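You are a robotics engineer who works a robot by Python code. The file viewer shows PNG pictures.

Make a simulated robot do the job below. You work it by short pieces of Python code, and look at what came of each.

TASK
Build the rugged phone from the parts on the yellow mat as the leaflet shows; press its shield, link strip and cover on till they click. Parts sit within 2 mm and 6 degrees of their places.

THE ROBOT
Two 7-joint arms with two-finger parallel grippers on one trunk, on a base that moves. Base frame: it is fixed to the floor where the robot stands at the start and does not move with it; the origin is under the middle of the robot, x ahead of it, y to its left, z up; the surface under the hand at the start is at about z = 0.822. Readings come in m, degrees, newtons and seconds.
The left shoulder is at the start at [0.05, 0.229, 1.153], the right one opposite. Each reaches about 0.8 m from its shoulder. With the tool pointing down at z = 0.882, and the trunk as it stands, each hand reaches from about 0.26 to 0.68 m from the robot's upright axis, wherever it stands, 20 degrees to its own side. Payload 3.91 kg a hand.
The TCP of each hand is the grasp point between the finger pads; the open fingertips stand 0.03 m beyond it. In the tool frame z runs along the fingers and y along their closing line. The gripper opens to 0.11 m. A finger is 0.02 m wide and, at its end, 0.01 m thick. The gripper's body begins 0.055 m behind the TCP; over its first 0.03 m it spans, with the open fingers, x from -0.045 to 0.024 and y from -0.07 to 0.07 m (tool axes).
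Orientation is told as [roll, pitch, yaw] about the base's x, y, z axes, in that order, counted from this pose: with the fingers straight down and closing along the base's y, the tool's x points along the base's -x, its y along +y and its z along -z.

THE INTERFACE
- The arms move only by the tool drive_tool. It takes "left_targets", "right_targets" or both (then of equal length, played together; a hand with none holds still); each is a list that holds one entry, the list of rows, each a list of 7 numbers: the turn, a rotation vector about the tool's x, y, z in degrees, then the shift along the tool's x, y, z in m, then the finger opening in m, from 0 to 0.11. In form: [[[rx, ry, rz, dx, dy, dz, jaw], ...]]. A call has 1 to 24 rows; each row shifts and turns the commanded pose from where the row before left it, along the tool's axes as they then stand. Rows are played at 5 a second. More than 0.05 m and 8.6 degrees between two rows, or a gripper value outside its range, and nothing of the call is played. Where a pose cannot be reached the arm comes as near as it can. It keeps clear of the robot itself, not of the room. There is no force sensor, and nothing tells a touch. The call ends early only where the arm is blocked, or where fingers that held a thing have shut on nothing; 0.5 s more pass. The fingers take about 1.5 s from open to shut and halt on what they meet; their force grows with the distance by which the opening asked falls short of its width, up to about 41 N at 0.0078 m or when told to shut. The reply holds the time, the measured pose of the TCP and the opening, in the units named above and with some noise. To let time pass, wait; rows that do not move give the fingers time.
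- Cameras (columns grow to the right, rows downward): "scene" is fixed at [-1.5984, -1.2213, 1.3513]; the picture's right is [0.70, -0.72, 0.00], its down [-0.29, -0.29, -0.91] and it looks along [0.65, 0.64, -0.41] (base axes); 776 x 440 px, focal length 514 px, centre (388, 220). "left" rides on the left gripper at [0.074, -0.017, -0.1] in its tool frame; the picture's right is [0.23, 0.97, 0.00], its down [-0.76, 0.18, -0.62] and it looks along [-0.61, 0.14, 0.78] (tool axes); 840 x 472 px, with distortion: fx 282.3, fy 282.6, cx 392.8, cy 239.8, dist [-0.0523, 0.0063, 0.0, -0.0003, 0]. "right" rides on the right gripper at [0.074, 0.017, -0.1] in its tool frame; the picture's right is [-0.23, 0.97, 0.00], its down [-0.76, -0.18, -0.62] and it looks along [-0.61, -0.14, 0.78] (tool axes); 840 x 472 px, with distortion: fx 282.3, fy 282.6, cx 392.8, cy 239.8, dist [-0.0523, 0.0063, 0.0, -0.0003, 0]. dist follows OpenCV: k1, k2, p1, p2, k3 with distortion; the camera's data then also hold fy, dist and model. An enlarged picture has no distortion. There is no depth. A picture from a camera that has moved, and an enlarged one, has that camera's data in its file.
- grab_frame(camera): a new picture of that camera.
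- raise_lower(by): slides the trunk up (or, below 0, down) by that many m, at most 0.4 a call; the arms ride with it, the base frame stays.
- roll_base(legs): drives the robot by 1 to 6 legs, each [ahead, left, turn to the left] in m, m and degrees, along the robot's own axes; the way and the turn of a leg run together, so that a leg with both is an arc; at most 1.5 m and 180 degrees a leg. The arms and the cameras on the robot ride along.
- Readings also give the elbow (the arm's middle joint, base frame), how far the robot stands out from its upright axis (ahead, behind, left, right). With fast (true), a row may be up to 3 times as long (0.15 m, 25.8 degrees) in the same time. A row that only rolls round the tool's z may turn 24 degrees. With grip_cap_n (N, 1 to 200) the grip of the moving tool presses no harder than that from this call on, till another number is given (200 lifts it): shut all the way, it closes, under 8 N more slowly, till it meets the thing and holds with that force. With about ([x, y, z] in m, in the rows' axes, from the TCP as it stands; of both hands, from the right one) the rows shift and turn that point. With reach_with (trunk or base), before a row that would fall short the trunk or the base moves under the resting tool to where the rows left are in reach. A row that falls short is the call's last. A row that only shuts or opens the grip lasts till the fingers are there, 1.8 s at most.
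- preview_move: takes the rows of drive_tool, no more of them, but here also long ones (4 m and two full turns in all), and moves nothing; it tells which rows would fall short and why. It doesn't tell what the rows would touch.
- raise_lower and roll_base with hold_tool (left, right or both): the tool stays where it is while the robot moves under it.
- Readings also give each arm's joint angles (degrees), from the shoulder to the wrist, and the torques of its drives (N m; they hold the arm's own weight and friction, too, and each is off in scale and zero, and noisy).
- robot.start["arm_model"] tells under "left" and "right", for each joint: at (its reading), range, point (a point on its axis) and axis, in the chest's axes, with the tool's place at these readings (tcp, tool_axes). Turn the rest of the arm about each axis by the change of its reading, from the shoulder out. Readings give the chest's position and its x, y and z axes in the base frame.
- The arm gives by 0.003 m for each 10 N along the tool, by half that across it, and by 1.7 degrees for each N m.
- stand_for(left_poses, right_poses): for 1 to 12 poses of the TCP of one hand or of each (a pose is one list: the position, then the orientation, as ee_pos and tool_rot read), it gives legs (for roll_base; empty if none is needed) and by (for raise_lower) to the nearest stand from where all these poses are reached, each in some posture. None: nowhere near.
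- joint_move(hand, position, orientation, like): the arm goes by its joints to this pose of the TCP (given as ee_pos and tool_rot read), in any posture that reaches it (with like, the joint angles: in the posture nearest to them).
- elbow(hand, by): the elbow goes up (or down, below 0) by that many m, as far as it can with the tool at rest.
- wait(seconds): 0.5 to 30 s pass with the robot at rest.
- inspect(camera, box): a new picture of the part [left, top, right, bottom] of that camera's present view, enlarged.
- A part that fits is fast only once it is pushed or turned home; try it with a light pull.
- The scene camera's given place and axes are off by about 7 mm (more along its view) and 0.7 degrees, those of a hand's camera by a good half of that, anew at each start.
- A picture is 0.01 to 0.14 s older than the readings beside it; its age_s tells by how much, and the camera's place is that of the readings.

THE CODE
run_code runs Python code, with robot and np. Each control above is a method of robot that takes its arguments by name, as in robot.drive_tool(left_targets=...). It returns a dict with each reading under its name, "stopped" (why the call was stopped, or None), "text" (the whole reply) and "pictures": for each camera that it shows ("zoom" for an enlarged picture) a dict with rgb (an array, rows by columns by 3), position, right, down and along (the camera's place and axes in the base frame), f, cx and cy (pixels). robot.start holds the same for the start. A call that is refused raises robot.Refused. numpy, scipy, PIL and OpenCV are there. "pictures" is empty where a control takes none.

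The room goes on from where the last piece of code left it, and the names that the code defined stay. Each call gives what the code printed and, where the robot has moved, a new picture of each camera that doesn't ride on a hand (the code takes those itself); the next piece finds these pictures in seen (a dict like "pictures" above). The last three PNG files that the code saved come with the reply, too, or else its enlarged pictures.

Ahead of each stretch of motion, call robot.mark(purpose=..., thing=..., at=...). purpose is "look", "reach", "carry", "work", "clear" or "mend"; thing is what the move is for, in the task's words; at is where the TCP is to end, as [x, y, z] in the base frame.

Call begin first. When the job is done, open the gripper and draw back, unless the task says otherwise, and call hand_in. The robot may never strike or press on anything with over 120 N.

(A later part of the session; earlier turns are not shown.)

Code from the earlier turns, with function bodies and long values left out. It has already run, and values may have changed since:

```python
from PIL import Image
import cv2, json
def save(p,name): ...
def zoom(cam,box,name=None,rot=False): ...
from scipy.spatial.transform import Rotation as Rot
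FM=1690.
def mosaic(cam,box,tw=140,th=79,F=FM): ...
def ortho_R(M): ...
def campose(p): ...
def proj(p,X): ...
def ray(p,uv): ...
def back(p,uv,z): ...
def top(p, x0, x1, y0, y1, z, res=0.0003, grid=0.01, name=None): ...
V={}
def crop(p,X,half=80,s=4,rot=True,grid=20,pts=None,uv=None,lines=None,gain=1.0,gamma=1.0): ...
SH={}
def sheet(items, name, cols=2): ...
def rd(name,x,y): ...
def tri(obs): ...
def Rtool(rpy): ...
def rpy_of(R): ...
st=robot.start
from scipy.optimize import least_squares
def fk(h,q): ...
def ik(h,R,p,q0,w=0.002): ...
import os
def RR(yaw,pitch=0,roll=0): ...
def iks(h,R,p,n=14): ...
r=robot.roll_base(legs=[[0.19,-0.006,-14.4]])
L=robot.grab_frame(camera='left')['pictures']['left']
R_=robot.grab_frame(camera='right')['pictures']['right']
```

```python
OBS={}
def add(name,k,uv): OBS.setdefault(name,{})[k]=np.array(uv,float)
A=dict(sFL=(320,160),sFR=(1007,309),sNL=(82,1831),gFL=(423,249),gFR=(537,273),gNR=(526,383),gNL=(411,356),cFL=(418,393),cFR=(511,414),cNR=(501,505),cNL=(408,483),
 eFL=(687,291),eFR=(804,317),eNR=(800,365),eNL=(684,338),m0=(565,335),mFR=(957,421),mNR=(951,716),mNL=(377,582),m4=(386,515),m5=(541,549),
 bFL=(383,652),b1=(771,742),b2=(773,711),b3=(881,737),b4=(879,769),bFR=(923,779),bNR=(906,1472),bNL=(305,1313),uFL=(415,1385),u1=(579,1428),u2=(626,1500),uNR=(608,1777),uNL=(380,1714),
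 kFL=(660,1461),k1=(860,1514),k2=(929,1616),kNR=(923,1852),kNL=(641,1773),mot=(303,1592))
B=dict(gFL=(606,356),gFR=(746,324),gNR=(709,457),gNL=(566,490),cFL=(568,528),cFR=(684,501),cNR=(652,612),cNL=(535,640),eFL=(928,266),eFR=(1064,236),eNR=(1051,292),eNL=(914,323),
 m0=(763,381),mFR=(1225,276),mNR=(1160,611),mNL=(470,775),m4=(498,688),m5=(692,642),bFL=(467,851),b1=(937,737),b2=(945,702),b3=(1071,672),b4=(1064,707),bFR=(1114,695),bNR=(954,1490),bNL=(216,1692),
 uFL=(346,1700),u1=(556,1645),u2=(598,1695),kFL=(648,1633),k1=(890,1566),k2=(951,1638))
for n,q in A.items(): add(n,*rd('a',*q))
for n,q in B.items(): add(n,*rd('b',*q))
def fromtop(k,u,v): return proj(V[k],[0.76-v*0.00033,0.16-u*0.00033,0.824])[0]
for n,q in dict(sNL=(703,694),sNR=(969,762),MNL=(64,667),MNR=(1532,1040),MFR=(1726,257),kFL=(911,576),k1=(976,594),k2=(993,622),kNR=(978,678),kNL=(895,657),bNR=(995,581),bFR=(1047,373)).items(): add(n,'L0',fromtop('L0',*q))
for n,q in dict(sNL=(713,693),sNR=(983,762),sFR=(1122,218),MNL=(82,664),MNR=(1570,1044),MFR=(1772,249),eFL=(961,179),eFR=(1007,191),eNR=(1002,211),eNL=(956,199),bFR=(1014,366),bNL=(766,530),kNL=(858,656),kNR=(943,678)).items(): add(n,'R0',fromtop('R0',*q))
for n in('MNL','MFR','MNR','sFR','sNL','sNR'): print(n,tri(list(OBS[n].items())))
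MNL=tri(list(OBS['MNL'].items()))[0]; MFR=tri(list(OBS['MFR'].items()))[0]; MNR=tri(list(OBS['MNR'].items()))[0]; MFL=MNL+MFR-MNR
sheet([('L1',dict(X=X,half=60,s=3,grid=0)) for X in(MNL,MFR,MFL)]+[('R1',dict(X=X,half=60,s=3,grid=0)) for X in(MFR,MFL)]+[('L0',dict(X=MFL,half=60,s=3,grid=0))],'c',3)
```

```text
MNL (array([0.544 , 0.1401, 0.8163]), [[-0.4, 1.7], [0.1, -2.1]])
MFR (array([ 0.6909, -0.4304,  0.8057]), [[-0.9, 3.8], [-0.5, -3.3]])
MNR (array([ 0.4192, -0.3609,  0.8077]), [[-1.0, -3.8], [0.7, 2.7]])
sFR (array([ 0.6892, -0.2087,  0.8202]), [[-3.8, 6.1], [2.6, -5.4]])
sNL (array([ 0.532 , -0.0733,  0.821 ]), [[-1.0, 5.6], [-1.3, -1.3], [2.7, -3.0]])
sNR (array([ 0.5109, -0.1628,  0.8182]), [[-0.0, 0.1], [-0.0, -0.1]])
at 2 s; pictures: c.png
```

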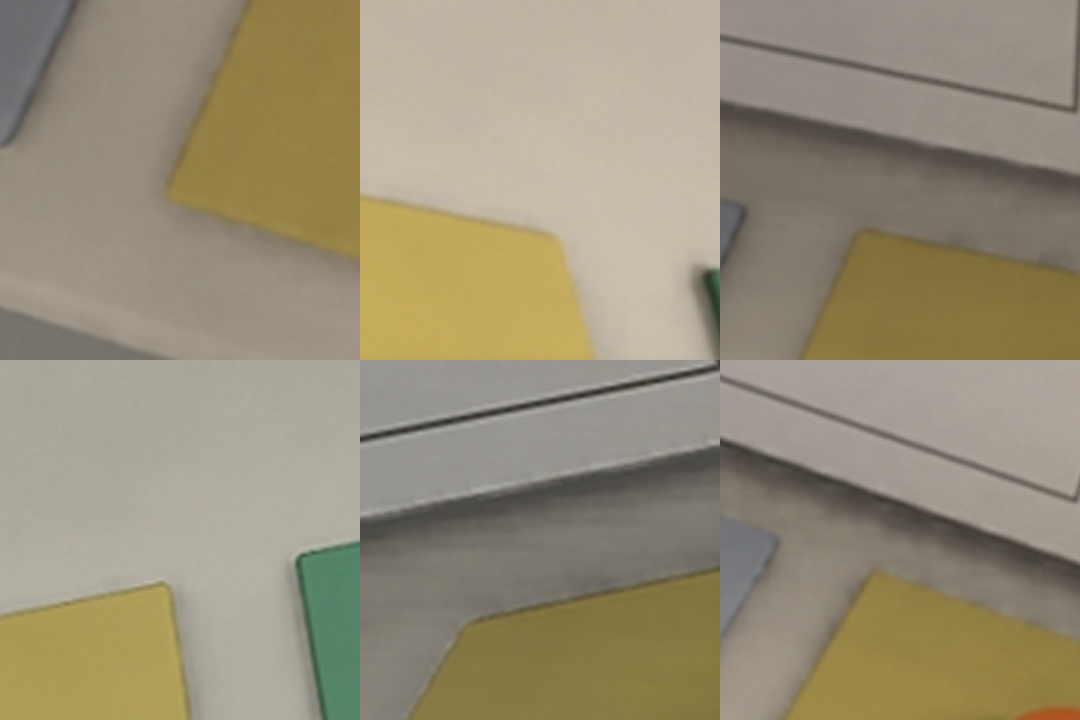

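```python
for n,q in(('MNL',(166,192)),('MFR',(557,237)),('MFL',(861,230)),('MFR',(169,582)),('MFL',(467,622)),('MFL',(875,571))): add(n,*rd('c',*q))
FO={}
for h,k,qs in(('left','Lf',[(486,250),(489,858),(1429,315),(1166,803)]),('right','Rf',[(148,358),(432,870),(1210,293),(1208,925)])):
    Rt=Rtool(st[h+'_tool_rot']); pt=np.array(st[h+'_ee_pos']); it=[]
    for sy in(-1,1):
        it.append((k,dict(X=Rt@np.array([0,sy*0.055,0.03])+pt,half=(140,170),s=3,rot=False,grid=0)))
    sheet(it,'tmp'); p=V[k]
    FO[h]=np.array([(rd('tmp',*q)[1]-[p['cx'],p['cy']])/p['f'] for q in qs])
os.remove('tmp.png')
def T_(R,t): T=np.eye(4); T[:3,:3]=R; T[:3,3]=t; return T
def inv(T): return T_(T[:3,:3].T,-T[:3,:3].T@T[:3,3])
def ap(T,X): return np.asarray(X,float)@T[:3,:3].T+T[:3,3]
def rodr(r): return cv2.Rodrigues(np.radians(np.asarray(r,float)))[0]
def se(v): return T_(rodr(v[:3]),v[3:6])      # deg, mm
def lg(T): return np.r_[np.degrees(Rot.from_matrix(T[:3,:3]).as_rotvec()),T[:3,3]]
MN={'left':T_(ortho_R(np.array([[0.2273,0.9738,0],[-0.7619,0.1778,-0.6228],[-0.6065,0.1416,0.7824]]).T),[73.7,-16.5,-100]),
    'right':T_(ortho_R(np.array([[-0.2273,0.9738,0],[-0.7619,-0.1778,-0.6228],[-0.6065,-0.1416,0.7824]]).T),[73.7,16.5,-100])}
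def Tread(r,h): return T_(Rtool(r[h+'_tool_rot']),np.array(r[h+'_ee_pos'])*1000)
def Tcamrep(p): return T_(ortho_R(np.c_[p['right'],p['down'],p['along']]),np.array(p['position'])*1000)
names=[n for n in OBS if len(OBS[n])>=1]; vs=['L0','R0','L1','R1']
grp=lambda n: 0 if n[0]=='M' else 1 if n[0]=='s' else 2
X0=np.array([back(V[list(OBS[n])[0]],list(OBS[n].values())[0],[0.823,0.827,0.84][grp(n)])[0,:2]*1000 for n in names])
def unpack(x):
    M={'left':MN['left']@se(x[0:6]),'right':MN['right']@se(x[6:12])}
    C={k:Tcamrep(V[k])@inv(MN[V[k]['cam']])@se(x[12+6*i:18+6*i])@M[V[k]['cam']] for i,k in enumerate(vs)}
    z=x[36:39]; P=np.c_[x[42:].reshape(-1,2),[z[grp(n)] for n in names]]
    return M,C,P
def res(x,sf):
    M,C,P=unpack(x); o=[]; fs={'left':1+x[40]/100,'right':1+x[41]/100}
    for k in vs:
        idx=[i for i,n in enumerate(names) if k in OBS[n]]; q=ap(inv(C[k]),P[idx]); p=V[k]
        o.append(((q[:,:2]/q[:,2:]*p['f']*fs[p['cam']]+[p['cx'],p['cy']])-np.array([OBS[names[i]][k] for i in idx])).ravel()/0.8)
    n1=sum(len(a) for a in o)
    for h in M:
        w=x[39]; q=ap(inv(M[h]),[[w,-55,30],[-w,-55,30],[w,55,30],[-w,55,30]]); o.append(((q[:,:2]/q[:,2:]*fs[h]-FO[h])*FM).ravel()/3)
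    for i,k in enumerate(vs):
        h=V[k]['cam']; Tt=C[k]@inv(M[h]); sg=np.r_[[0.1]*3,[0.6]*3]
        o.append(lg(inv(Tread(V[k]['rd'],h))@Tt)/sg); o.append(lg(inv(Tcamrep(V[k]))@Tt@MN[h])/sg)
    o.append(x[:12]/np.r_[[0.4]*3,[4]*3,[0.4]*3,[4]*3]); o.append(x[40:42]/sf)
    res.n1=n1
    return np.concatenate(o)
for sf in(1.0,1e-3):
    s=least_squares(res,np.r_[np.zeros(36),823,827,840,9.5,0,0,X0.ravel()],args=(sf,),loss='soft_l1')
    x=s.x; print('cost',s.cost,'rms px',0.8*np.sqrt(np.mean(s.fun[:res.n1]**2))); print(x[:6],x[6:12],x[36:42]); print(s.fun[res.n1:res.n1+16]*3); print(s.fun[res.n1+16:res.n1+64].reshape(-1,6))
M,C,P=unpack(x); PT=dict(zip(names,P))
```

```text
cost 39.89054271898222 rms px 0.5210727525346056
[ 0.006  -0.2917 -0.06    0.3374 -2.1542 -0.4192] [ 0.0282 -0.0284  0.0152  2.3588 -2.4527  3.2115] [818.1042 824.7785 843.8032   9.5879  -0.3514  -0.146 ]
[-0.6971  0.802  -0.3532  1.0195  1.2511 -1.7281 -0.2153  0.721   0.7978  0.8028  0.3326 -0.8289 -0.755  -0.0335 -0.2681 -1.1331]
[[-0.5425 -0.1094  1.3825  0.8149  0.6004  0.2738]
 [-0.0427 -0.1588  0.1894 -0.5846  0.3792 -0.4719]
 [-0.1132 -0.2749  0.308  -0.6253 -0.753  -1.1486]
 [ 0.6998 -0.2802 -0.2342  0.2105 -0.3025 -0.1498]
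 [ 1.197  -0.2969 -0.0989  0.9616  1.1041  2.5227]
 [ 0.0864  0.1594 -0.2092 -1.9837  0.3845  0.6166]
 [-0.3638 -0.1728 -0.1408 -1.5373 -0.2591  0.1675]
 [ 0.005   0.0506 -0.0179  0.4376 -0.6041 -1.3068]]
cost 40.34140943731176 rms px 0.5236400242522364
[-0.0963 -0.3414 -0.0641  0.4895 -2.4195 -0.9779] [-0.0702 -0.0697  0.0396  2.4749 -2.7064  2.9795] [817.3388 824.0089 843.0925   9.5985  -0.       0.    ]
[-0.7716  1.1078 -0.365   1.1742  1.3241 -1.906  -0.139   0.5631  0.6827  1.021   0.4819 -0.7078 -0.9296 -0.294  -0.2785 -1.3113]
[[-0.53   -0.0949  1.4531  0.9684  0.5138  0.4123]
 [-0.0258 -0.2097  0.239  -0.6164  0.1671 -0.4686]
 [-0.1009 -0.2025  0.3085 -0.6142 -0.6834 -1.0184]
 [ 0.7676 -0.3028 -0.2515  0.284  -0.3799 -0.0641]
 [ 1.1568 -0.3368 -0.0952  0.8912  1.2311  2.2859]
 [ 0.0384  0.1806 -0.1875 -1.8844  0.5909  0.4913]
 [-0.4092 -0.2744 -0.0923 -1.6604 -0.2585  0.0247]
 [-0.0836  0.073   0.0619  0.4574 -0.454  -1.3447]]
at 2 s; pictures: none, as the robot has not moved
```

```python
d1=PT['bFL']-PT['bNL']+PT['bFR']-PT['bNR']; yaw0=np.degrees(np.arctan2(d1[1],d1[0])); print(yaw0)
d=PT['sFL']-PT['sNL']+PT['sFR']-PT['sNR']; print(np.degrees(np.arctan2(d[1],d[0])))
d=PT['MFL']-PT['MFR']+PT['MNL']-PT['MNR']; print(np.degrees(np.arctan2(d[1],d[0]))-90)
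c0=np.mean([PT[n] for n in('sFL','sFR','sNL','sNR')],0); c0[2]=x[38]; print(c0)
TBW=T_(rodr([0,0,yaw0]),c0)
for n in names: print(n,np.round(ap(inv(TBW),PT[n]),2),len(OBS[n]),end='; ')
for k in vs: V[k]['T']=inv(TBW)@C[k]
V['Lf']['T']=V['L0']['T']; V['Rf']['T']=V['R0']['T']
MT=dict(M)
def campose(p):
    T=p['T']; return T[:3,:3],T[:3,3]
def top(p,x0,x1,y0,y1,z,res=0.3,grid=10,name=None,gamma=1):
    xs=np.arange(x1,x0,-res); ys=np.arange(y1,y0,-res)
    X,Y=np.meshgrid(xs,ys,indexing='ij')
    uv=proj(p,np.c_[X.ravel(),Y.ravel(),np.full(X.size,z)]).reshape(X.shape+(2,)).astype(np.float32)
    im=cv2.remap(np.asarray(p['rgb']).astype(np.uint8),uv[...,0],uv[...,1],cv2.INTER_CUBIC)
    im=(255*(im/255.)**gamma).astype(np.uint8)
    if grid:
        for x in np.arange(np.ceil(x0/grid)*grid,x1,grid):
            v=int(round((x1-x)/res)); cv2.putText(im,'%.0f'%x,(0,v+4),0,0.35,(255,255,255),1)
            for y in np.arange(np.ceil(y0/grid)*grid,y1,grid):
                u=int(round((y1-y)/res)); cv2.drawMarker(im,(u,v),(0,255,255),cv2.MARKER_CROSS,4,1)
        for y in np.arange(np.ceil(y0/grid)*grid,y1,grid):
            u=int(round((y1-y)/res)); cv2.putText(im,'%.0f'%y,(u-10,10),0,0.35,(255,255,255),1)
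    if name: Image.fromarray(im).save(name+'.png')
    return im
top(V['L1'],-140,170,-290,260,-18,0.33,20,'a'); top(V['R1'],-140,170,-290,260,-18,0.33,20,'b');
```

```text
-14.409451120133184
-14.428236876082774
-14.377389499714226
[ 607.0305 -142.428   843.0925]
sFL [ 91.66  45.4  -19.08] 1; sFR [ 91.67 -45.46 -19.08] 2; sNL [-91.65  45.47 -19.08] 3; gFL [74.3 32.2  0. ] 2; gFR [74.4  17.75  0.  ] 2; gNR [60.06 17.77  0.  ] 2; gNL [60.09 32.17  0.  ] 2; cFL [55.76 30.74  0.  ] 2; cFR [55.8  19.17  0.  ] 2; cNR [44.49 19.27  0.  ] 2; cNL [44.47 30.7   0.  ] 2; eFL [76.43 -0.88  0.  ] 3; eFR [ 76.36 -15.46   0.  ] 3; eNR [ 70.07 -15.36   0.  ] 3; eNL [70.13 -0.88  0.  ] 3; m0 [67.19 13.88  0.  ] 2; mFR [ 67.31 -34.42   0.  ] 2; mNR [ 31.92 -34.39   0.  ] 2; mNL [31.94 33.16  0.  ] 2; m4 [40.17 32.94  0.  ] 2; m5 [40.3  14.14  0.  ] 2; bFL [24.29 31.22  0.  ] 2; b1 [ 24.35 -13.94   0.  ] 2; b2 [ 27.78 -13.94   0.  ] 2; b3 [ 27.74 -26.4    0.  ] 2; b4 [ 24.26 -26.39   0.  ] 2; bFR [ 24.24 -31.33   0.  ] 4; bNR [-44.27 -31.3    0.  ] 3; bNL [-44.39  31.19   0.  ] 3; uFL [-47.96  19.18   0.  ] 2; u1 [-47.98   1.88   0.  ] 2; u2 [-52.97  -3.22   0.  ] 2; uNR [-76.45  -3.26   0.  ] 1; uNL [-76.48  19.26   0.  ] 1; kFL [-49.02  -6.21   0.  ] 3; k1 [-49.02 -26.79   0.  ] 3; k2 [-56.12 -33.87   0.  ] 3; kNR [-75.43 -33.72   0.  ] 3; kNL [-75.4   -6.45   0.  ] 3; mot [-68.31  28.07   0.  ] 1; sNR [-91.68 -45.41 -19.08] 2; MNL [-132.16  254.27  -25.75] 3; MNR [-131.98 -255.    -25.75] 2; MFR [ 140.49 -254.62  -25.75] 4; MFL [140.1  254.4  -25.75] 3;
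at 2 s; pictures: a.png, b.png
```

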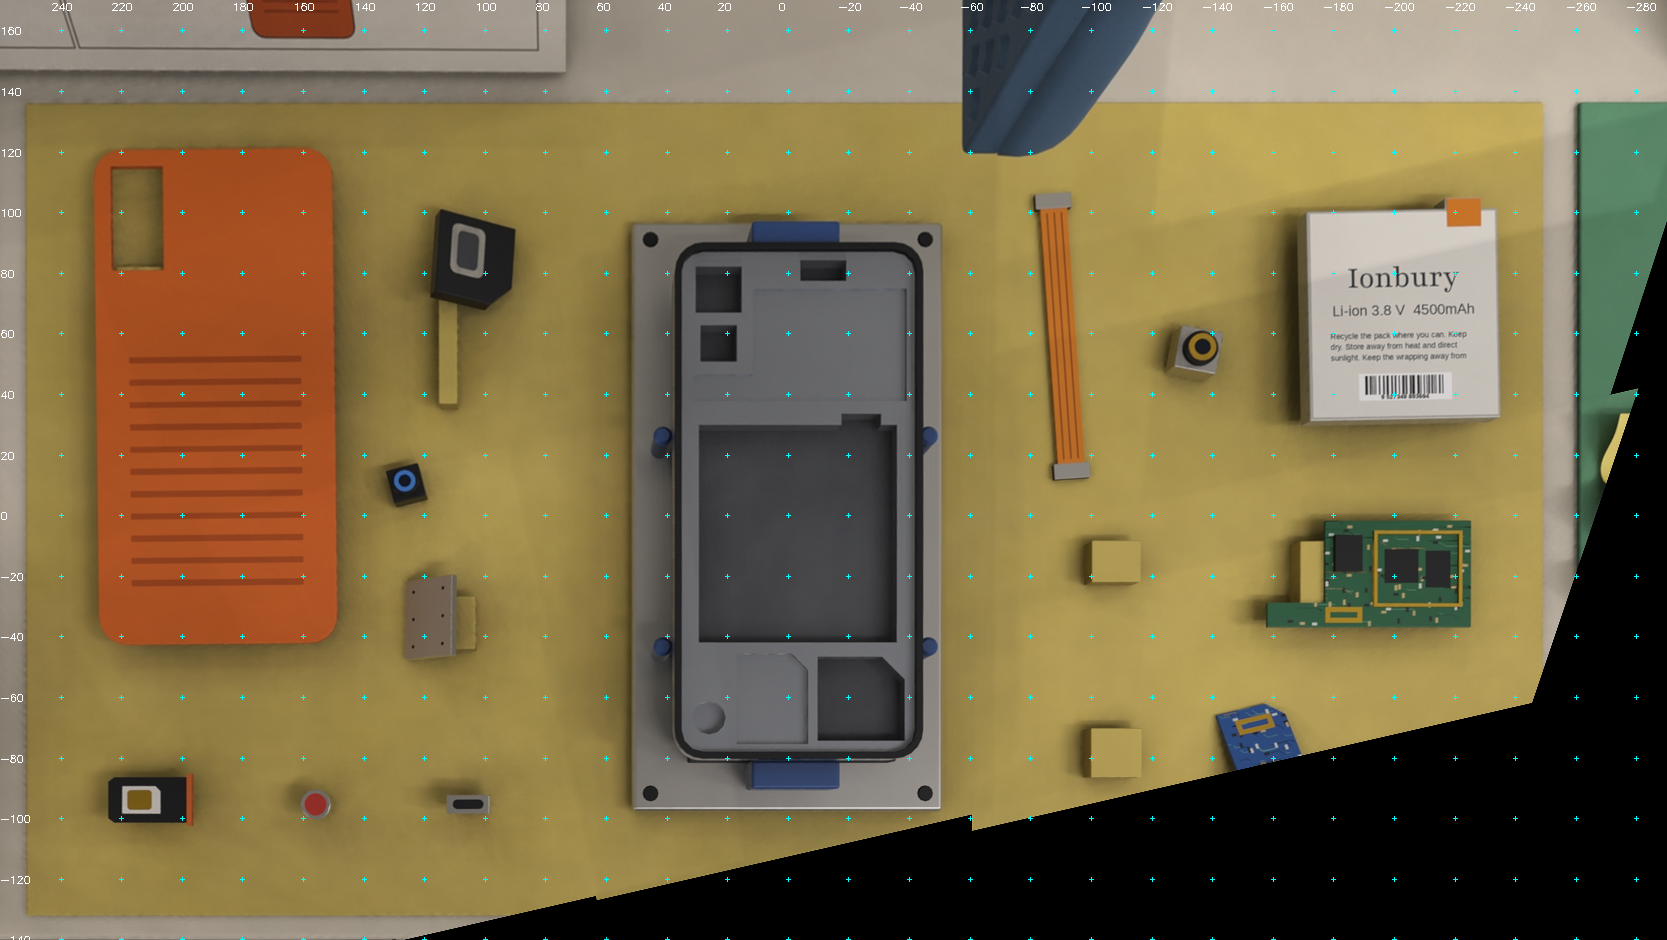

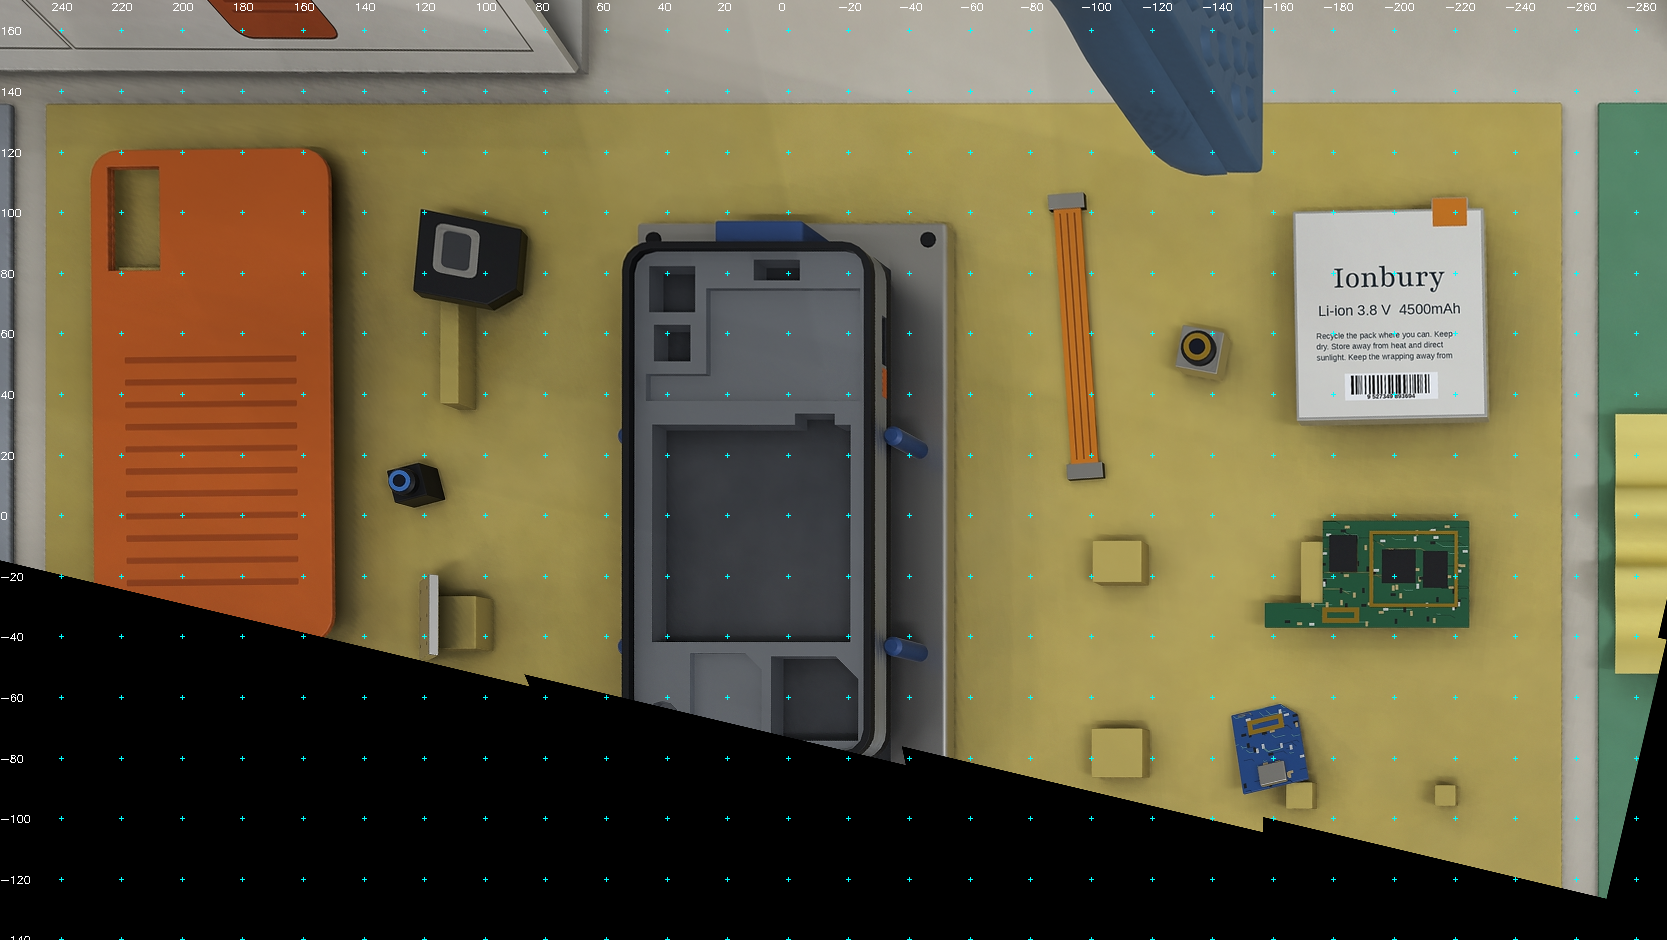

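```python
src=r'''
from scipy.ndimage import gaussian_filter1d
PR={}; OBJ={}
def rect(hx,hy,cx=0,cy=0): return np.array([[cx+hx,cy-hy],[cx+hx,cy+hy],[cx-hx,cy+hy],[cx-hx,cy-hy]],float)
def rect4(x0,x1,y0,y1): return np.array([[x1,y0],[x1,y1],[x0,y1],[x0,y0]],float)
def circ(r,cx=0,cy=0,n=16):
    a=np.arange(n)*2*np.pi/n; r=r/np.cos(np.pi/n); return np.c_[cx+r*np.cos(a),cy+r*np.sin(a)]
UP=np.array([0,0,1.])
def ring(poly,z,mode='top',skip=()):
    # rows: P0(3) P1(3) n1(3) n2(3) rule ; rule 0: either face seen, 1: n2 seen, 2: n2 not seen
    P=np.c_[poly,np.full(len(poly),z)]; Q=np.roll(P,-1,0); d=Q-P; n=np.c_[d[:,1],-d[:,0],np.zeros(len(P))]; n/=np.linalg.norm(n,axis=1,keepdims=True)
    u=np.tile(UP,(len(P),1))
    a={'top':(u,n,0),'flat':(u,u,0),'front':(u,n,1),'back':(u,n,2)}[mode]
    E=np.c_[P,Q,a[0],a[1],np.full(len(P),a[2])]
    return np.delete(E,list(skip),0) if len(skip) else E
def verts(poly,z0,z1):
    E=ring(poly,z0); n=E[:,9:12]; return np.c_[E[:,:3],E[:,:2],np.full(len(E),z1),n,np.roll(n,1,0),np.zeros(len(E))]
def prism(poly,z0,z1): return np.r_[ring(poly,z1),ring(poly,z0,'front'),verts(poly,z0,z1)]
def bx(x0,x1,y0,y1,z0,z1): return np.array([[x0,y0,z0],[x1,y1,z1]],float)
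def rrect(hx,hy,r): return np.array([[hx,-hy+r],[hx,hy-r],[hx-r,hy],[-hx+r,hy],[-hx,hy-r],[-hx,-hy+r],[-hx+r,-hy],[hx-r,-hy]],float)
def handboxes(w):
    o=[bx(-47,26,-74,74,-200,-53)]
    for s in(1,-1):
        for a in(bx(-10.4,10.4,w/2-0.6,w/2+10.6,-55,30.5),bx(-11.5,11.5,w/2-0.6,w/2+16.5,-55,5),bx(-14,14,w/2-1,w/2+19,-60,-38)):
            b=a.copy(); b[:,1]=np.sort(a[:,1]*s); o.append(b)
    return o
def hit(c,X,B):
    d=X-c
    with np.errstate(divide='ignore',invalid='ignore'):
        t0=(B[0]-c)/d; t1=(B[1]-c)/d
    tn=np.minimum(t0,t1).max(1); tf=np.maximum(t0,t1).min(1)
    return (tn<tf)&(tn<1)&(tf>0)
def inpoly(P,poly): return np.array([cv2.pointPolygonTest(poly.astype(np.float32),(float(a),float(b)),True)>0.1 for a,b in P],bool)
def vT(k): return se(PR['v.'+k])
def Tco(k,pk):
    # object -> camera
    if pk is None: return inv(vT(k))
    if pk[0]=='@':   # held in a hand: '@l.name'
        h='left' if pk[1]=='l' else 'right'
        if V[k]['cam']==h: return inv(MT[h])@se(PR[pk])
        return inv(vT(k))@vT(V[k]['mate'])@inv(MT[h])@se(PR[pk])
    return inv(vT(k))@se(PR[pk])
def pix(p,q): return q[:,:2]/q[:,2:]*p['f']*FS[p['cam']]+[p['cx'],p['cy']]
FS={'left':1.,'right':1.,'scene':1.}
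def samples(k,o,pk,step=14,mx=14):
    p=V[k]; E,boxes,poly=OBJ[o](); T=Tco(k,pk); c=inv(T)[:3,3]
    mid=(E[:,:3]+E[:,3:6])/2; w=c-mid; w/=np.linalg.norm(w,axis=1,keepdims=True)
    f1=(w*E[:,6:9]).sum(1)>0.0; f2=(w*E[:,9:12]).sum(1)>0.0
    vis=np.where(E[:,12]==0,f1|f2,np.where(E[:,12]==1,f2,~f2))
    a=ap(T,E[:,:3]); b=ap(T,E[:,3:6]); I=[];Tt=[]
    for i in np.nonzero(vis)[0]:
        if max(a[i,2],b[i,2])<20: continue
        L=np.linalg.norm(np.diff(pix(p,np.array([a[i],b[i]])),axis=0)) if min(a[i,2],b[i,2])>20 else 1e4
        if L<2: continue
        n=int(np.clip(L/step,1,mx if L<1500 else 4*mx)); m=min(0.3,6/L)
        I+=[i]*n; Tt+=list(m+(1-2*m)*(np.arange(n)+.5)/n)
    if not I: return None
    I=np.array(I);Tt=np.array(Tt); X=E[I,:3]+(E[I,3:6]-E[I,:3])*Tt[:,None]; q=ap(T,X); ok=q[:,2]>20
    uv=pix(p,q); H,W=p['rgb'].shape[:2]; ok&=(uv[:,0]>12)&(uv[:,0]<W-13)&(uv[:,1]>12)&(uv[:,1]<H-13)
    if not ok.any(): return None
    I,Tt,X,q,uv=I[ok],Tt[ok],X[ok],q[ok],uv[ok]; ok=np.ones(len(I),bool)
    for dx,dy in((-11,-11),(11,11),(-11,11),(11,-11)): ok&=p['rgb'][uv[:,1].astype(int)+dy,uv[:,0].astype(int)+dx].max(1)>0
    for B in boxes: ok&=~hit(c,X,B+np.array([[.15],[-.15]]))
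    if poly is not None:
        lo=X[:,2]<-0.01; Y=c+(X-c)*((0-c[2])/(X[:,2]-c[2]))[:,None]; ok&=~lo|inpoly(Y[:,:2],poly)
    for o2,pk2 in p['scene']:
        if o2==o or (poly is not None and o2=='body'): continue
        b2=OBJ[o2]()[1]
        if not len(b2): continue
        T2=inv(Tco(k,pk2)); Y=ap(T2,q)
        for B in b2: ok&=~hit(T2[:3,3],Y,B)
    for Th,w in p['hands']:
        Y=ap(Th,q)
        for B in handboxes(w): ok&=~hit(Th[:3,3],Y,B)
    if not ok.any(): return None
    I,Tt,q,uv=I[ok],Tt[ok],q[ok],uv[ok]
    d=pix(p,q+(b[I]-a[I])*1e-3)-uv; L=np.linalg.norm(d,axis=1); d/=L[:,None]
    return dict(k=k,o=o,pk=pk,I=I,t=Tt,uv=uv,n=np.c_[-d[:,1],d[:,0]],hl=np.clip(L*1e3*0.25,0.5,4))
def profiles(s,R):
    p=V[s['k']]; off=np.arange(-R-4,R+4.01,0.5); n=s['n']; d=np.c_[n[:,1],-n[:,0]]; acc=0
    for t in np.linspace(-1,1,7):
        xy=(s['uv']+d*(t*s['hl'])[:,None])[:,None,:]+off[None,:,None]*n[:,None,:]; xy=xy.astype(np.float32)
        acc=acc+cv2.remap(p['rgb'],xy[...,0],xy[...,1],cv2.INTER_LINEAR,borderMode=cv2.BORDER_REPLICATE).astype(np.float32)/7
    g=np.linalg.norm(gaussian_filter1d(acc,1.6,axis=1,order=1),axis=2)*2
    return off[7:-7],g[:,7:-7]
def measure(s,R,gmin=2.5):
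    off,g=profiles(s,R); pk=(g[:,1:-1]>=g[:,:-2])&(g[:,1:-1]>g[:,2:])
    sc=np.sqrt(g[:,1:-1])*pk*np.exp(-0.5*(off[1:-1]/(0.8*R))**2); j=sc.argmax(1)+1; r=np.arange(len(j))
    a,b,c=g[r,j-1],g[r,j],g[r,j+1]; ok=(sc.max(1)>0)&(b>gmin)
    e=off[j]+0.5*0.5*(a-c)/np.minimum(a-2*b+c,-1e-6)
    m=dict(s); m['q']=s['uv']+s['n']*e[:,None]; m['w']=np.clip(b/12,0.2,1)*WT.get(s['o'],1)
    for f in('I','t','uv','n','hl','q','w'): m[f]=m[f][ok]
    m['tried']=len(ok)
    return m
WT={}
def coarse(ss,R):
    sh=np.arange(-R,R+.1,1.); G=np.stack(np.meshgrid(sh,sh),-1).reshape(-1,2); sc=np.zeros(len(G))
    for s in ss:
        off,g=profiles(s,int(R*1.5)+1); g=gaussian_filter1d(np.sqrt(np.minimum(g,25)),2,axis=1)
        j=np.clip(np.round((s['n']@G.T-off[0])*2).astype(int),0,len(off)-1); sc+=np.take_along_axis(g,j,1).sum(0)*WT.get(s['o'],1)
    return G[sc.argmax()]
def resid(m,E=None):
    if E is None: E=OBJ[m['o']]()[0]
    X=E[m['I'],:3]+(E[m['I'],3:6]-E[m['I'],:3])*m['t'][:,None]
    return ((pix(V[m['k']],ap(Tco(m['k'],m['pk']),X))-m['q'])*m['n']).sum(1)
def deps(m): return {'v.'+m['k'],m['pk'],m['o'],'v.'+str(V[m['k']].get('mate'))}|set(DEP.get(m['o'],()))
DEP={}
def solve(ms,free,prior=None,sig=0.5,it=6):
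    # free: {key: indices or None}; Gauss-Newton with Cauchy weights
    var=[(k,i) for k,ix in free.items() for i in(range(len(PR[k])) if ix is None else ix)]
    ms=[m for m in ms if len(m['I'])]; dp=[deps(m) for m in ms]; w=np.concatenate([m['w'] for m in ms]); sl=np.cumsum([0]+[len(m['I']) for m in ms])
    for _ in range(it):
        Es={o:OBJ[o]()[0] for o in {m['o'] for m in ms}}
        r0=[resid(m,Es[m['o']]) for m in ms]; p0=np.atleast_1d(prior()) if prior else np.zeros(0)
        J=np.zeros((sl[-1],len(var))); Jp=np.zeros((len(p0),len(var)))
        for c,(k,i) in enumerate(var):
            PR[k][i]+=1e-4; E2={}
            for n,m in enumerate(ms):
                if k in dp[n]:
                    o=m['o']
                    if o not in E2: E2[o]=OBJ[o]()[0] if (k==o or k in DEP.get(o,())) else Es[o]
                    J[sl[n]:sl[n+1],c]=(resid(m,E2[o])-r0[n])/1e-4
            if prior: Jp[:,c]=(np.atleast_1d(prior())-p0)/1e-4
            PR[k][i]-=1e-4
        r=np.concatenate(r0); s_=max(sig,1.5*np.median(np.abs(r))); W=w**2/(1+(r/s_/1.5)**2)
        Hs=J.T@(J*W[:,None])+Jp.T@Jp+np.eye(len(var))*0.05
        dx=-np.linalg.solve(Hs,J.T@(W*r)+Jp.T@p0)
        for c,(k,i) in enumerate(var): PR[k][i]+=dx[c]
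        if np.abs(dx).max()<2e-3: break
    for k in free:
        if k.startswith('v.'): V[k[2:]]['T']=vT(k[2:])
    r=np.concatenate([resid(m) for m in ms]); solve.sd=dict(zip(var,np.sqrt(np.diag(np.linalg.inv(Hs))))); solve.H=Hs
    return 'n %d/%d med %.2f in1 %.2f'%(len(r),sum(m['tried'] for m in ms),np.median(np.abs(r)),np.mean(np.abs(r)<1))
def fit(inst,free,prior=None,Rs=(5,3,2),R0=0,verbose=True):
    for n,R in enumerate(Rs):
        ss=[s for s in(samples(*i) for i in inst) if s is not None]
        if n==0 and R0:
            for k in {s['k'] for s in ss}:
                sub=[s for s in ss if s['k']==k]; sh=coarse(sub,R0)
                for s in sub: s['uv']=s['uv']+sh
        ms=[measure(s,R) for s in ss]; out=solve(ms,free,prior)
    fit.ms=ms
    if verbose: print('fit',out)
    return out
def proj(p,X): return pix(p,ap(inv(p['T']),np.atleast_2d(X)))
def ray(p,uv):
    uv=np.atleast_2d(uv).astype(float); f=p['f']*FS[p['cam']]
    d=np.c_[(uv[:,0]-p['cx'])/f,(uv[:,1]-p['cy'])/f,np.ones(len(uv))]@p['T'][:3,:3].T
    return p['T'][:3,3],d/np.linalg.norm(d,axis=1,keepdims=True)
def show(items,name,cols=2,size=520,gamma=0.7,dots=True):
    # items: (view, centre in W, half size in mm[, extra polylines in W])
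    ims=[];info=[]; sz=(size,size) if np.isscalar(size) else size
    for it in items:
        k,X,hm=it[:3]; p=V[k]; z=ap(inv(p['T']),X)[2]; s=sz[0]/2/(hm*p['f']/z); u,v=proj(p,X)[0]
        M=np.array([[-s,0,sz[0]/2+s*u],[0,-s,sz[1]/2+s*v]])
        im=cv2.warpAffine(p['rgb'] if s>0.7 else cv2.GaussianBlur(p['rgb'],(0,0),0.4/s),M,sz,flags=cv2.INTER_CUBIC); im=(255*(im/255.)**gamma).astype(np.uint8)
        if dots:
          for o,pk in p['scene']:
            sm=samples(k,o,pk,step=9/s,mx=200)
            if sm is None: continue
            for q in sm['uv']@M[:,:2].T+M[:,2]:
                if 0<q[0]<sz[0] and 0<q[1]<sz[1]: cv2.circle(im,(int(q[0]*16),int(q[1]*16)),14,(0,255,0),-1,cv2.LINE_AA,4)
        for ln in(it[3] if len(it)>3 else []):
            q=proj(p,ln)@M[:,:2].T+M[:,2]; cv2.polylines(im,[np.round(q*16).astype(np.int32)],False,(255,0,255),1,cv2.LINE_AA,4)
        cv2.putText(im,k,(4,14),0,0.5,(255,255,255),1); ims.append(im); info.append((k,M))
    w,h=sz; rows=(len(ims)+cols-1)//cols; out=np.zeros((rows*h,min(cols,len(ims))*w,3),np.uint8)
    for n,i in enumerate(ims): out[(n//cols)*h:(n//cols+1)*h,(n%cols)*w:(n%cols+1)*w]=i
    Image.fromarray(out).save(name+'.png'); SH[name]=(info,w,h,cols)
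'''
open('lib1.py','w').write(src); exec(src)
A_=lambda *a: np.array(a,float)
PR['pG']=A_(60.07,74.35,17.76,32.19,5); PR['pC']=A_(44.48,55.78,19.22,30.72,5); PR['pE']=A_(70.1,76.4,-15.4,-0.88,5)
PR['pM']=A_(31.93,40.25,67.25,-34.4,14.0,33.05,1.5); PR['pB']=A_(-44.33,24.28,27.76,-31.3,31.2,-26.4,-13.94,5)
PR['pU']=A_(-76.46,-47.97,-3.24,19.22,5.05,1.5); PR['pK']=A_(-75.4,-49.02,-33.8,-6.33,7.08,5); PR['pV']=A_(-68.3,28.07,5.2,3)
def cham(x0,x1,y0,y1,c): return np.array([[x1-c,y0],[x1,y0+c],[x1,y1],[x0,y1],[x0,y0]],float)
def Lpoly(x0,x1,x2,y0,y1,y2): return np.array([[x2,y0],[x2,y1],[x1,y1],[x1,y2],[x0,y2],[x0,y0]],float)
def Bpoly(x0,x1,x2,y0,y1,a,b): return np.array([[x1,y0],[x1,a],[x2,a],[x2,b],[x1,b],[x1,y1],[x0,y1],[x0,y0]],float)
PP={'pG':lambda p:rect4(*p[:4]),'pC':lambda p:rect4(*p[:4]),'pE':lambda p:rect4(*p[:4]),'pM':lambda p:Lpoly(*p[:6]),'pB':lambda p:Bpoly(*p[:7]),'pU':lambda p:cham(*p[:5]),'pK':lambda p:cham(*p[:5]),'pV':lambda p:circ(p[2],p[0],p[1],12)}
def mkpocket(n):
    def f():
        poly=PP[n](PR[n]); return np.r_[ring(poly,0,'flat'),ring(poly,-PR[n][-1],'back')],[],poly
    OBJ[n]=f
for n in PP: mkpocket(n)
PR['rim']=A_(81,39,79,37,1.5,0,0,0)
def _rim():
    ox,oy,ix,iy,h,zb,cx,cy=PR['rim']; sk=(1,3,5,7); c=np.array([cx,cy])
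    E=np.r_[ring(rrect(ox,oy,12)+c,h,'back',sk),ring(rrect(ox,oy,12)+c,zb,'front',sk),ring(rrect(ix,iy,10)+c,h,'front',sk),ring(rrect(ix,iy,10)+c,0,'back',sk)]
    return E,[bx(-ox+8,ox-8,iy+cy,oy+cy,0,h),bx(-ox+8,ox-8,-oy+cy,-iy+cy,0,h),bx(ix+cx,ox+cx,-oy+8,oy-8,0,h),bx(-ox+cx,-ix+cx,-oy+8,oy-8,0,h)],None
OBJ['rim']=_rim
PR['screw']=A_(91.66,45.44,-19.08,2.5)
OBJ['screw']=lambda:(np.concatenate([ring(circ(PR['screw'][3],a*PR['screw'][0],b*PR['screw'][1],10),PR['screw'][2],'flat') for a in(1,-1) for b in(1,-1)]),[],None)
PR['mat']=A_(-132.07,140.3,-254.8,254.3,-25.75)
OBJ['mat']=lambda:(np.r_[ring(rect4(*PR['mat'][:4]),PR['mat'][4],'back')],[],None); WT['mat']=0.5
NOE=np.zeros((0,13))
OBJ['body']=lambda:(NOE,[bx(-80.6,80.6,-38.6,38.6,-19,-1.2),bx(81.3,90,-14.5,14.5,-19,-4),bx(-90,-81.3,-14.5,14.5,-19,-4),bx(-97,97,-51,51,-26,-19.8)]+[bx(a-3,a+3,b-3,b+3,-19,-4) for a in(22,-45) for b in(-42.3,42.3)],None)
STATIC=[(n,None) for n in list(PP)+['rim','screw','mat','body']]
for k in vs:
    PR['v.'+k]=lg(V[k]['T']); V[k]['scene']=list(STATIC); V[k]['hands']=[(MT[V[k]['cam']],110)]
show([('R1',[55,0,0],50),('L1',[55,0,0],50),('L0',[-60,0,0],50),('R0',[-60,0,0],50)],'a',2,(800,700))
```

```text
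at 2 s; pictures: a.png
```

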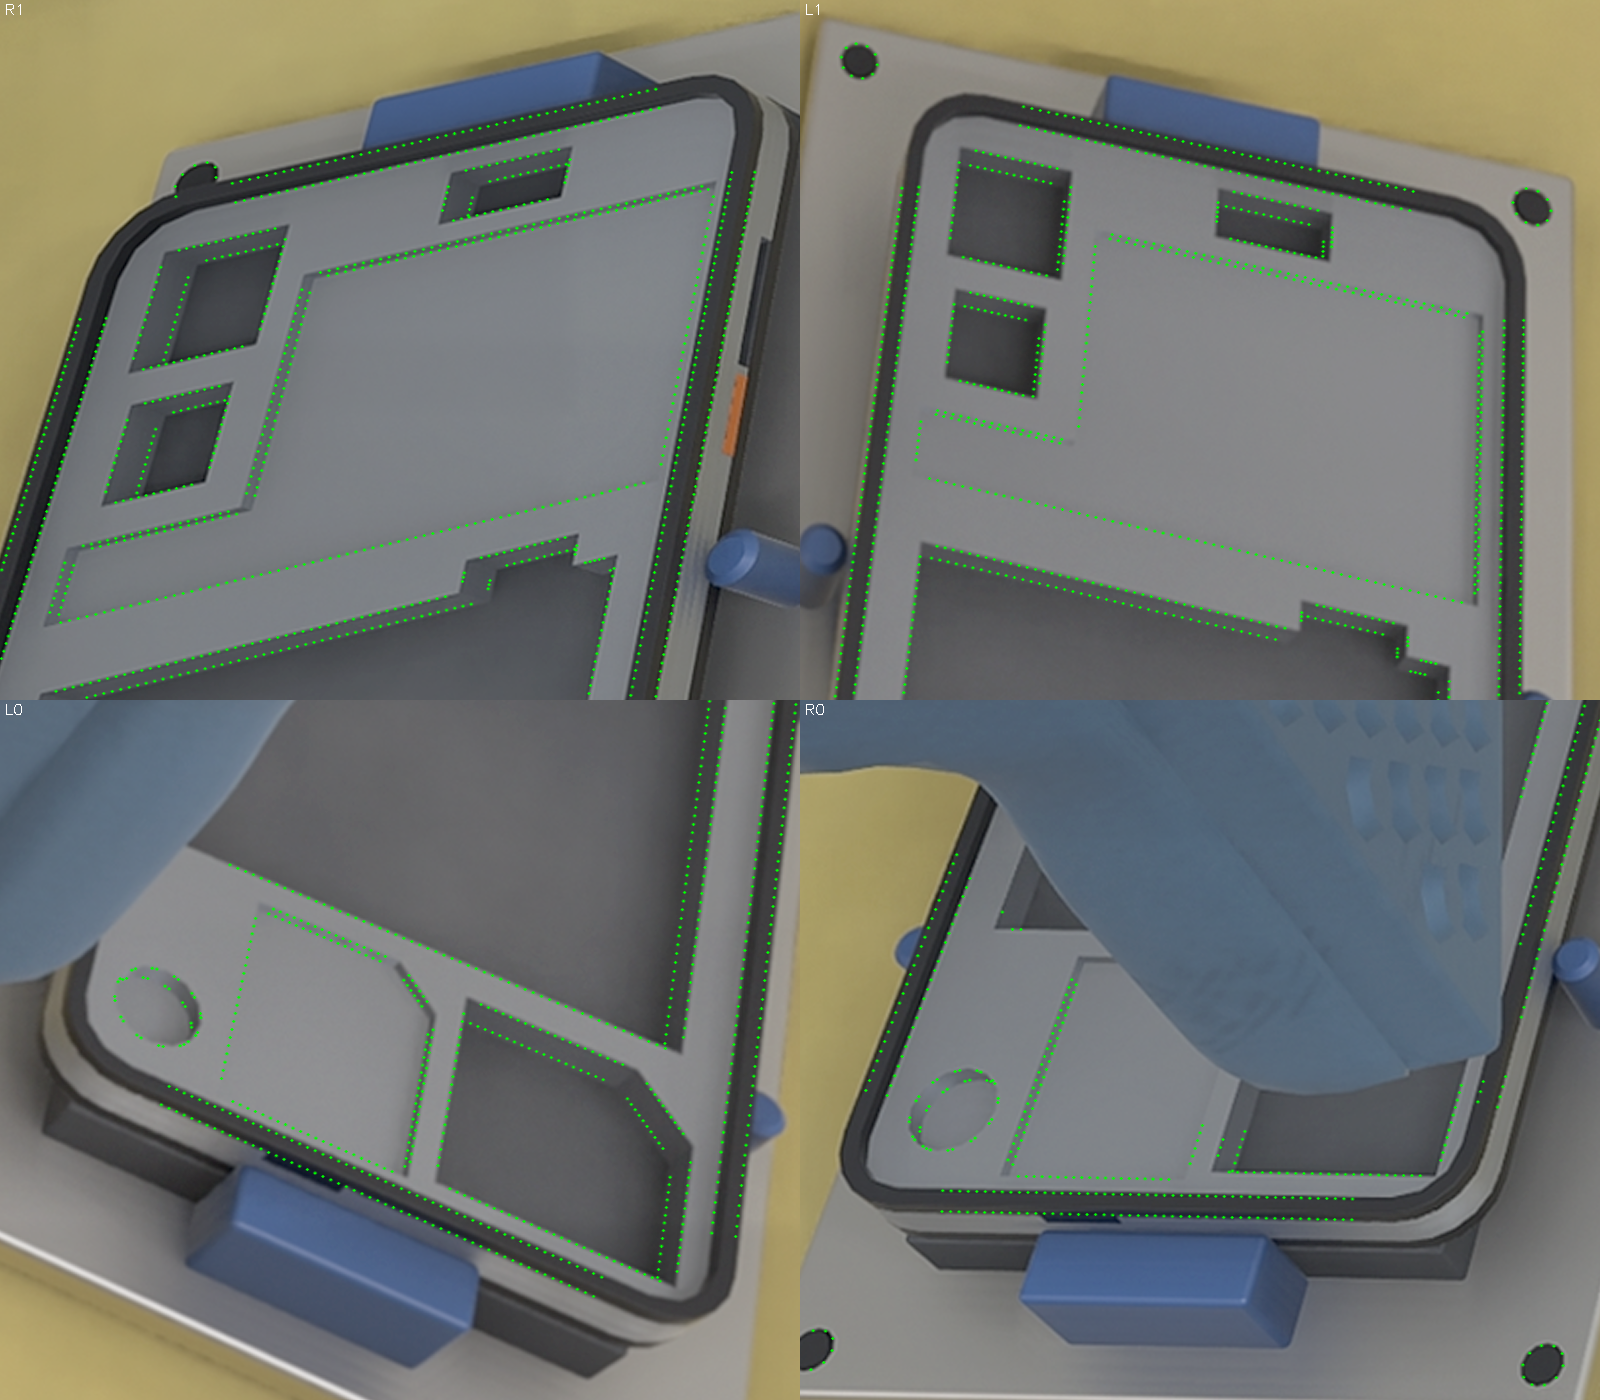

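```python
def allinst(ks,objs=None): return [(k,o,pk) for k in ks for o,pk in V[k]['scene'] if o!='body' and (objs is None or o in objs)]
PR['rim'][:]=[80.2,38.6,78.2,36.6,1.2,-0.8,0,0]
fit(allinst(vs,['rim']),{'rim':None},Rs=(5,3,2)); print(PR['rim'])
fit(allinst(vs),{**{n:None for n in PP},'screw':None,'mat':None,'rim':None},Rs=(3,2,2))
for n in list(PP)+['screw','mat','rim']: print(n,PR[n])
def t2(a,b): 
    return tri([(k,proj(V[k],[170-.33*q[1],260-.33*q[0],-18])[0]) for k,q in(('L1',a),('R1',b))])[0]
def kabsch(Pl,Pw):
    Pl=np.array(Pl,float);Pw=np.array(Pw,float); U,_,Vt=np.linalg.svd((Pw-Pw.mean(0)).T@(Pl-Pl.mean(0))); R=U@np.diag([1,1,np.linalg.det(U@Vt)])@Vt
    return lg(T_(R,Pw.mean(0)-R@Pl.mean(0)))
for nm,l in dict(spk=[((440,209),(421,209)),((516,229),(523,229)),((513,288),(519,288)),((484,305),(487,305)),((435,293),(414,293))],
   shield=[((403,583),(419,583)),((452,575),(429,575)),((453,653),(430,653)),((404,660),(420,660))],
   bat=[((1308,212),(1294,212)),((1497,209),(1484,209)),((1500,414),(1487,414)),((1311,418),(1297,418))],
   green=[((1325,521),(1323,521)),((1471,521),(1469,521)),((1471,626),(1469,626)),((1267,626),(1265,626))],
   blue=[((1217,714),(1231,714)),((1264,704),(1280,704)),((1282,713),(1297,713))],
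   strip=[((1036,193),(1048,193)),((1071,192),(1084,192)),((1054,478),(1067,478)),((1090,477),(1102,477))],
   misc=[((404,481),(399,481)),((1202,346),(1197,346)),((111,167),(107,167)),((163,167),(160,167)),((1092,541),(1092,541)),((439,404),(440,404))]).items():
    print(nm,[np.round(t2(*q),1).tolist() for q in l])
show([(k,X,h) for X,h in(([10,126,-21],14),([54,-134,-15],14),([-95,156,-18],14),([-95,106,-18],14)) for k in('L0','R0','L1','R1')],'a',4,400,dots=False)
show([(k,X,h) for X,h in(([-94,211,-18],22),([15,-96,-24],14),([-80,-160,-22],22),([100,190,-17],50)) for k in('L0','R0','L1','R1')],'b',4,400,dots=False)
```

```text
fit n 325/328 med 0.14 in1 1.00
[81.1843 38.9982 79.13   36.9829  2.5372 -0.0578 -0.0022 -0.0256]
fit n 1613/1731 med 0.16 in1 0.98
pG [59.9253 74.4837 17.7818 32.2842  6.0129]
pC [44.4175 55.9338 19.2834 30.7812  6.0322]
pE [ 70.01    76.5144 -15.3172  -0.7836   5.9971]
pM [ 31.8355  40.4248  67.5378 -34.3709  14.2781  33.3046   1.9933]
pB [-44.3782  24.3685  27.8949 -31.3397  31.3302 -26.3203 -13.8056   5.9811]
pU [-76.6036 -47.8631  -3.2983  19.4242   5.1566   1.9961]
pK [-75.4847 -48.8908 -33.8006  -6.2453   7.1557   5.9683]
pV [-68.2345  28.1215   5.1073   3.3577]
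screw [ 91.6019  45.4383 -19.0712   2.5332]
mat [-132.5344  140.8892 -255.1147  255.0781  -26.0978]
rim [81.1846 38.9981 79.13   36.9829  2.5372 -0.058  -0.0023 -0.0256]
spk [[97.5, 114.1, -10.5], [95.7, 89.8, -20.8], [76.0, 90.8, -20.4], [69.8, 100.4, -19.2], [69.9, 115.6, -9.7]]
shield [[-21.2, 127.8, -24.5], [-21.5, 110.0, -9.0], [-46.7, 109.7, -9.0], [-46.9, 127.5, -24.5]]
bat [[97.4, -168.5, -12.4], [98.5, -230.3, -12.8], [31.7, -231.3, -12.8], [30.3, -169.5, -12.4]]
green [[-2.1, -176.8, -17.2], [-2.1, -224.9, -17.2], [-36.7, -224.9, -17.2], [-36.7, -157.7, -17.2]]
blue [[-65.1, -144.4, -23.8], [-61.7, -160.6, -24.6], [-64.7, -166.4, -24.2]]
strip [[108.7, -83.6, -22.9], [109.3, -95.5, -23.3], [13.7, -89.8, -23.3], [13.9, -101.6, -22.9]]
misc [[10.7, 126.4, -16.0], [55.1, -135.7, -16.0], [114.1, 222.8, -16.4], [114.3, 205.8, -16.8], [-8.5, -100.4, -18.0], [36.8, 115.2, -18.4]]
at 2 s; pictures: a.png, b.png
```

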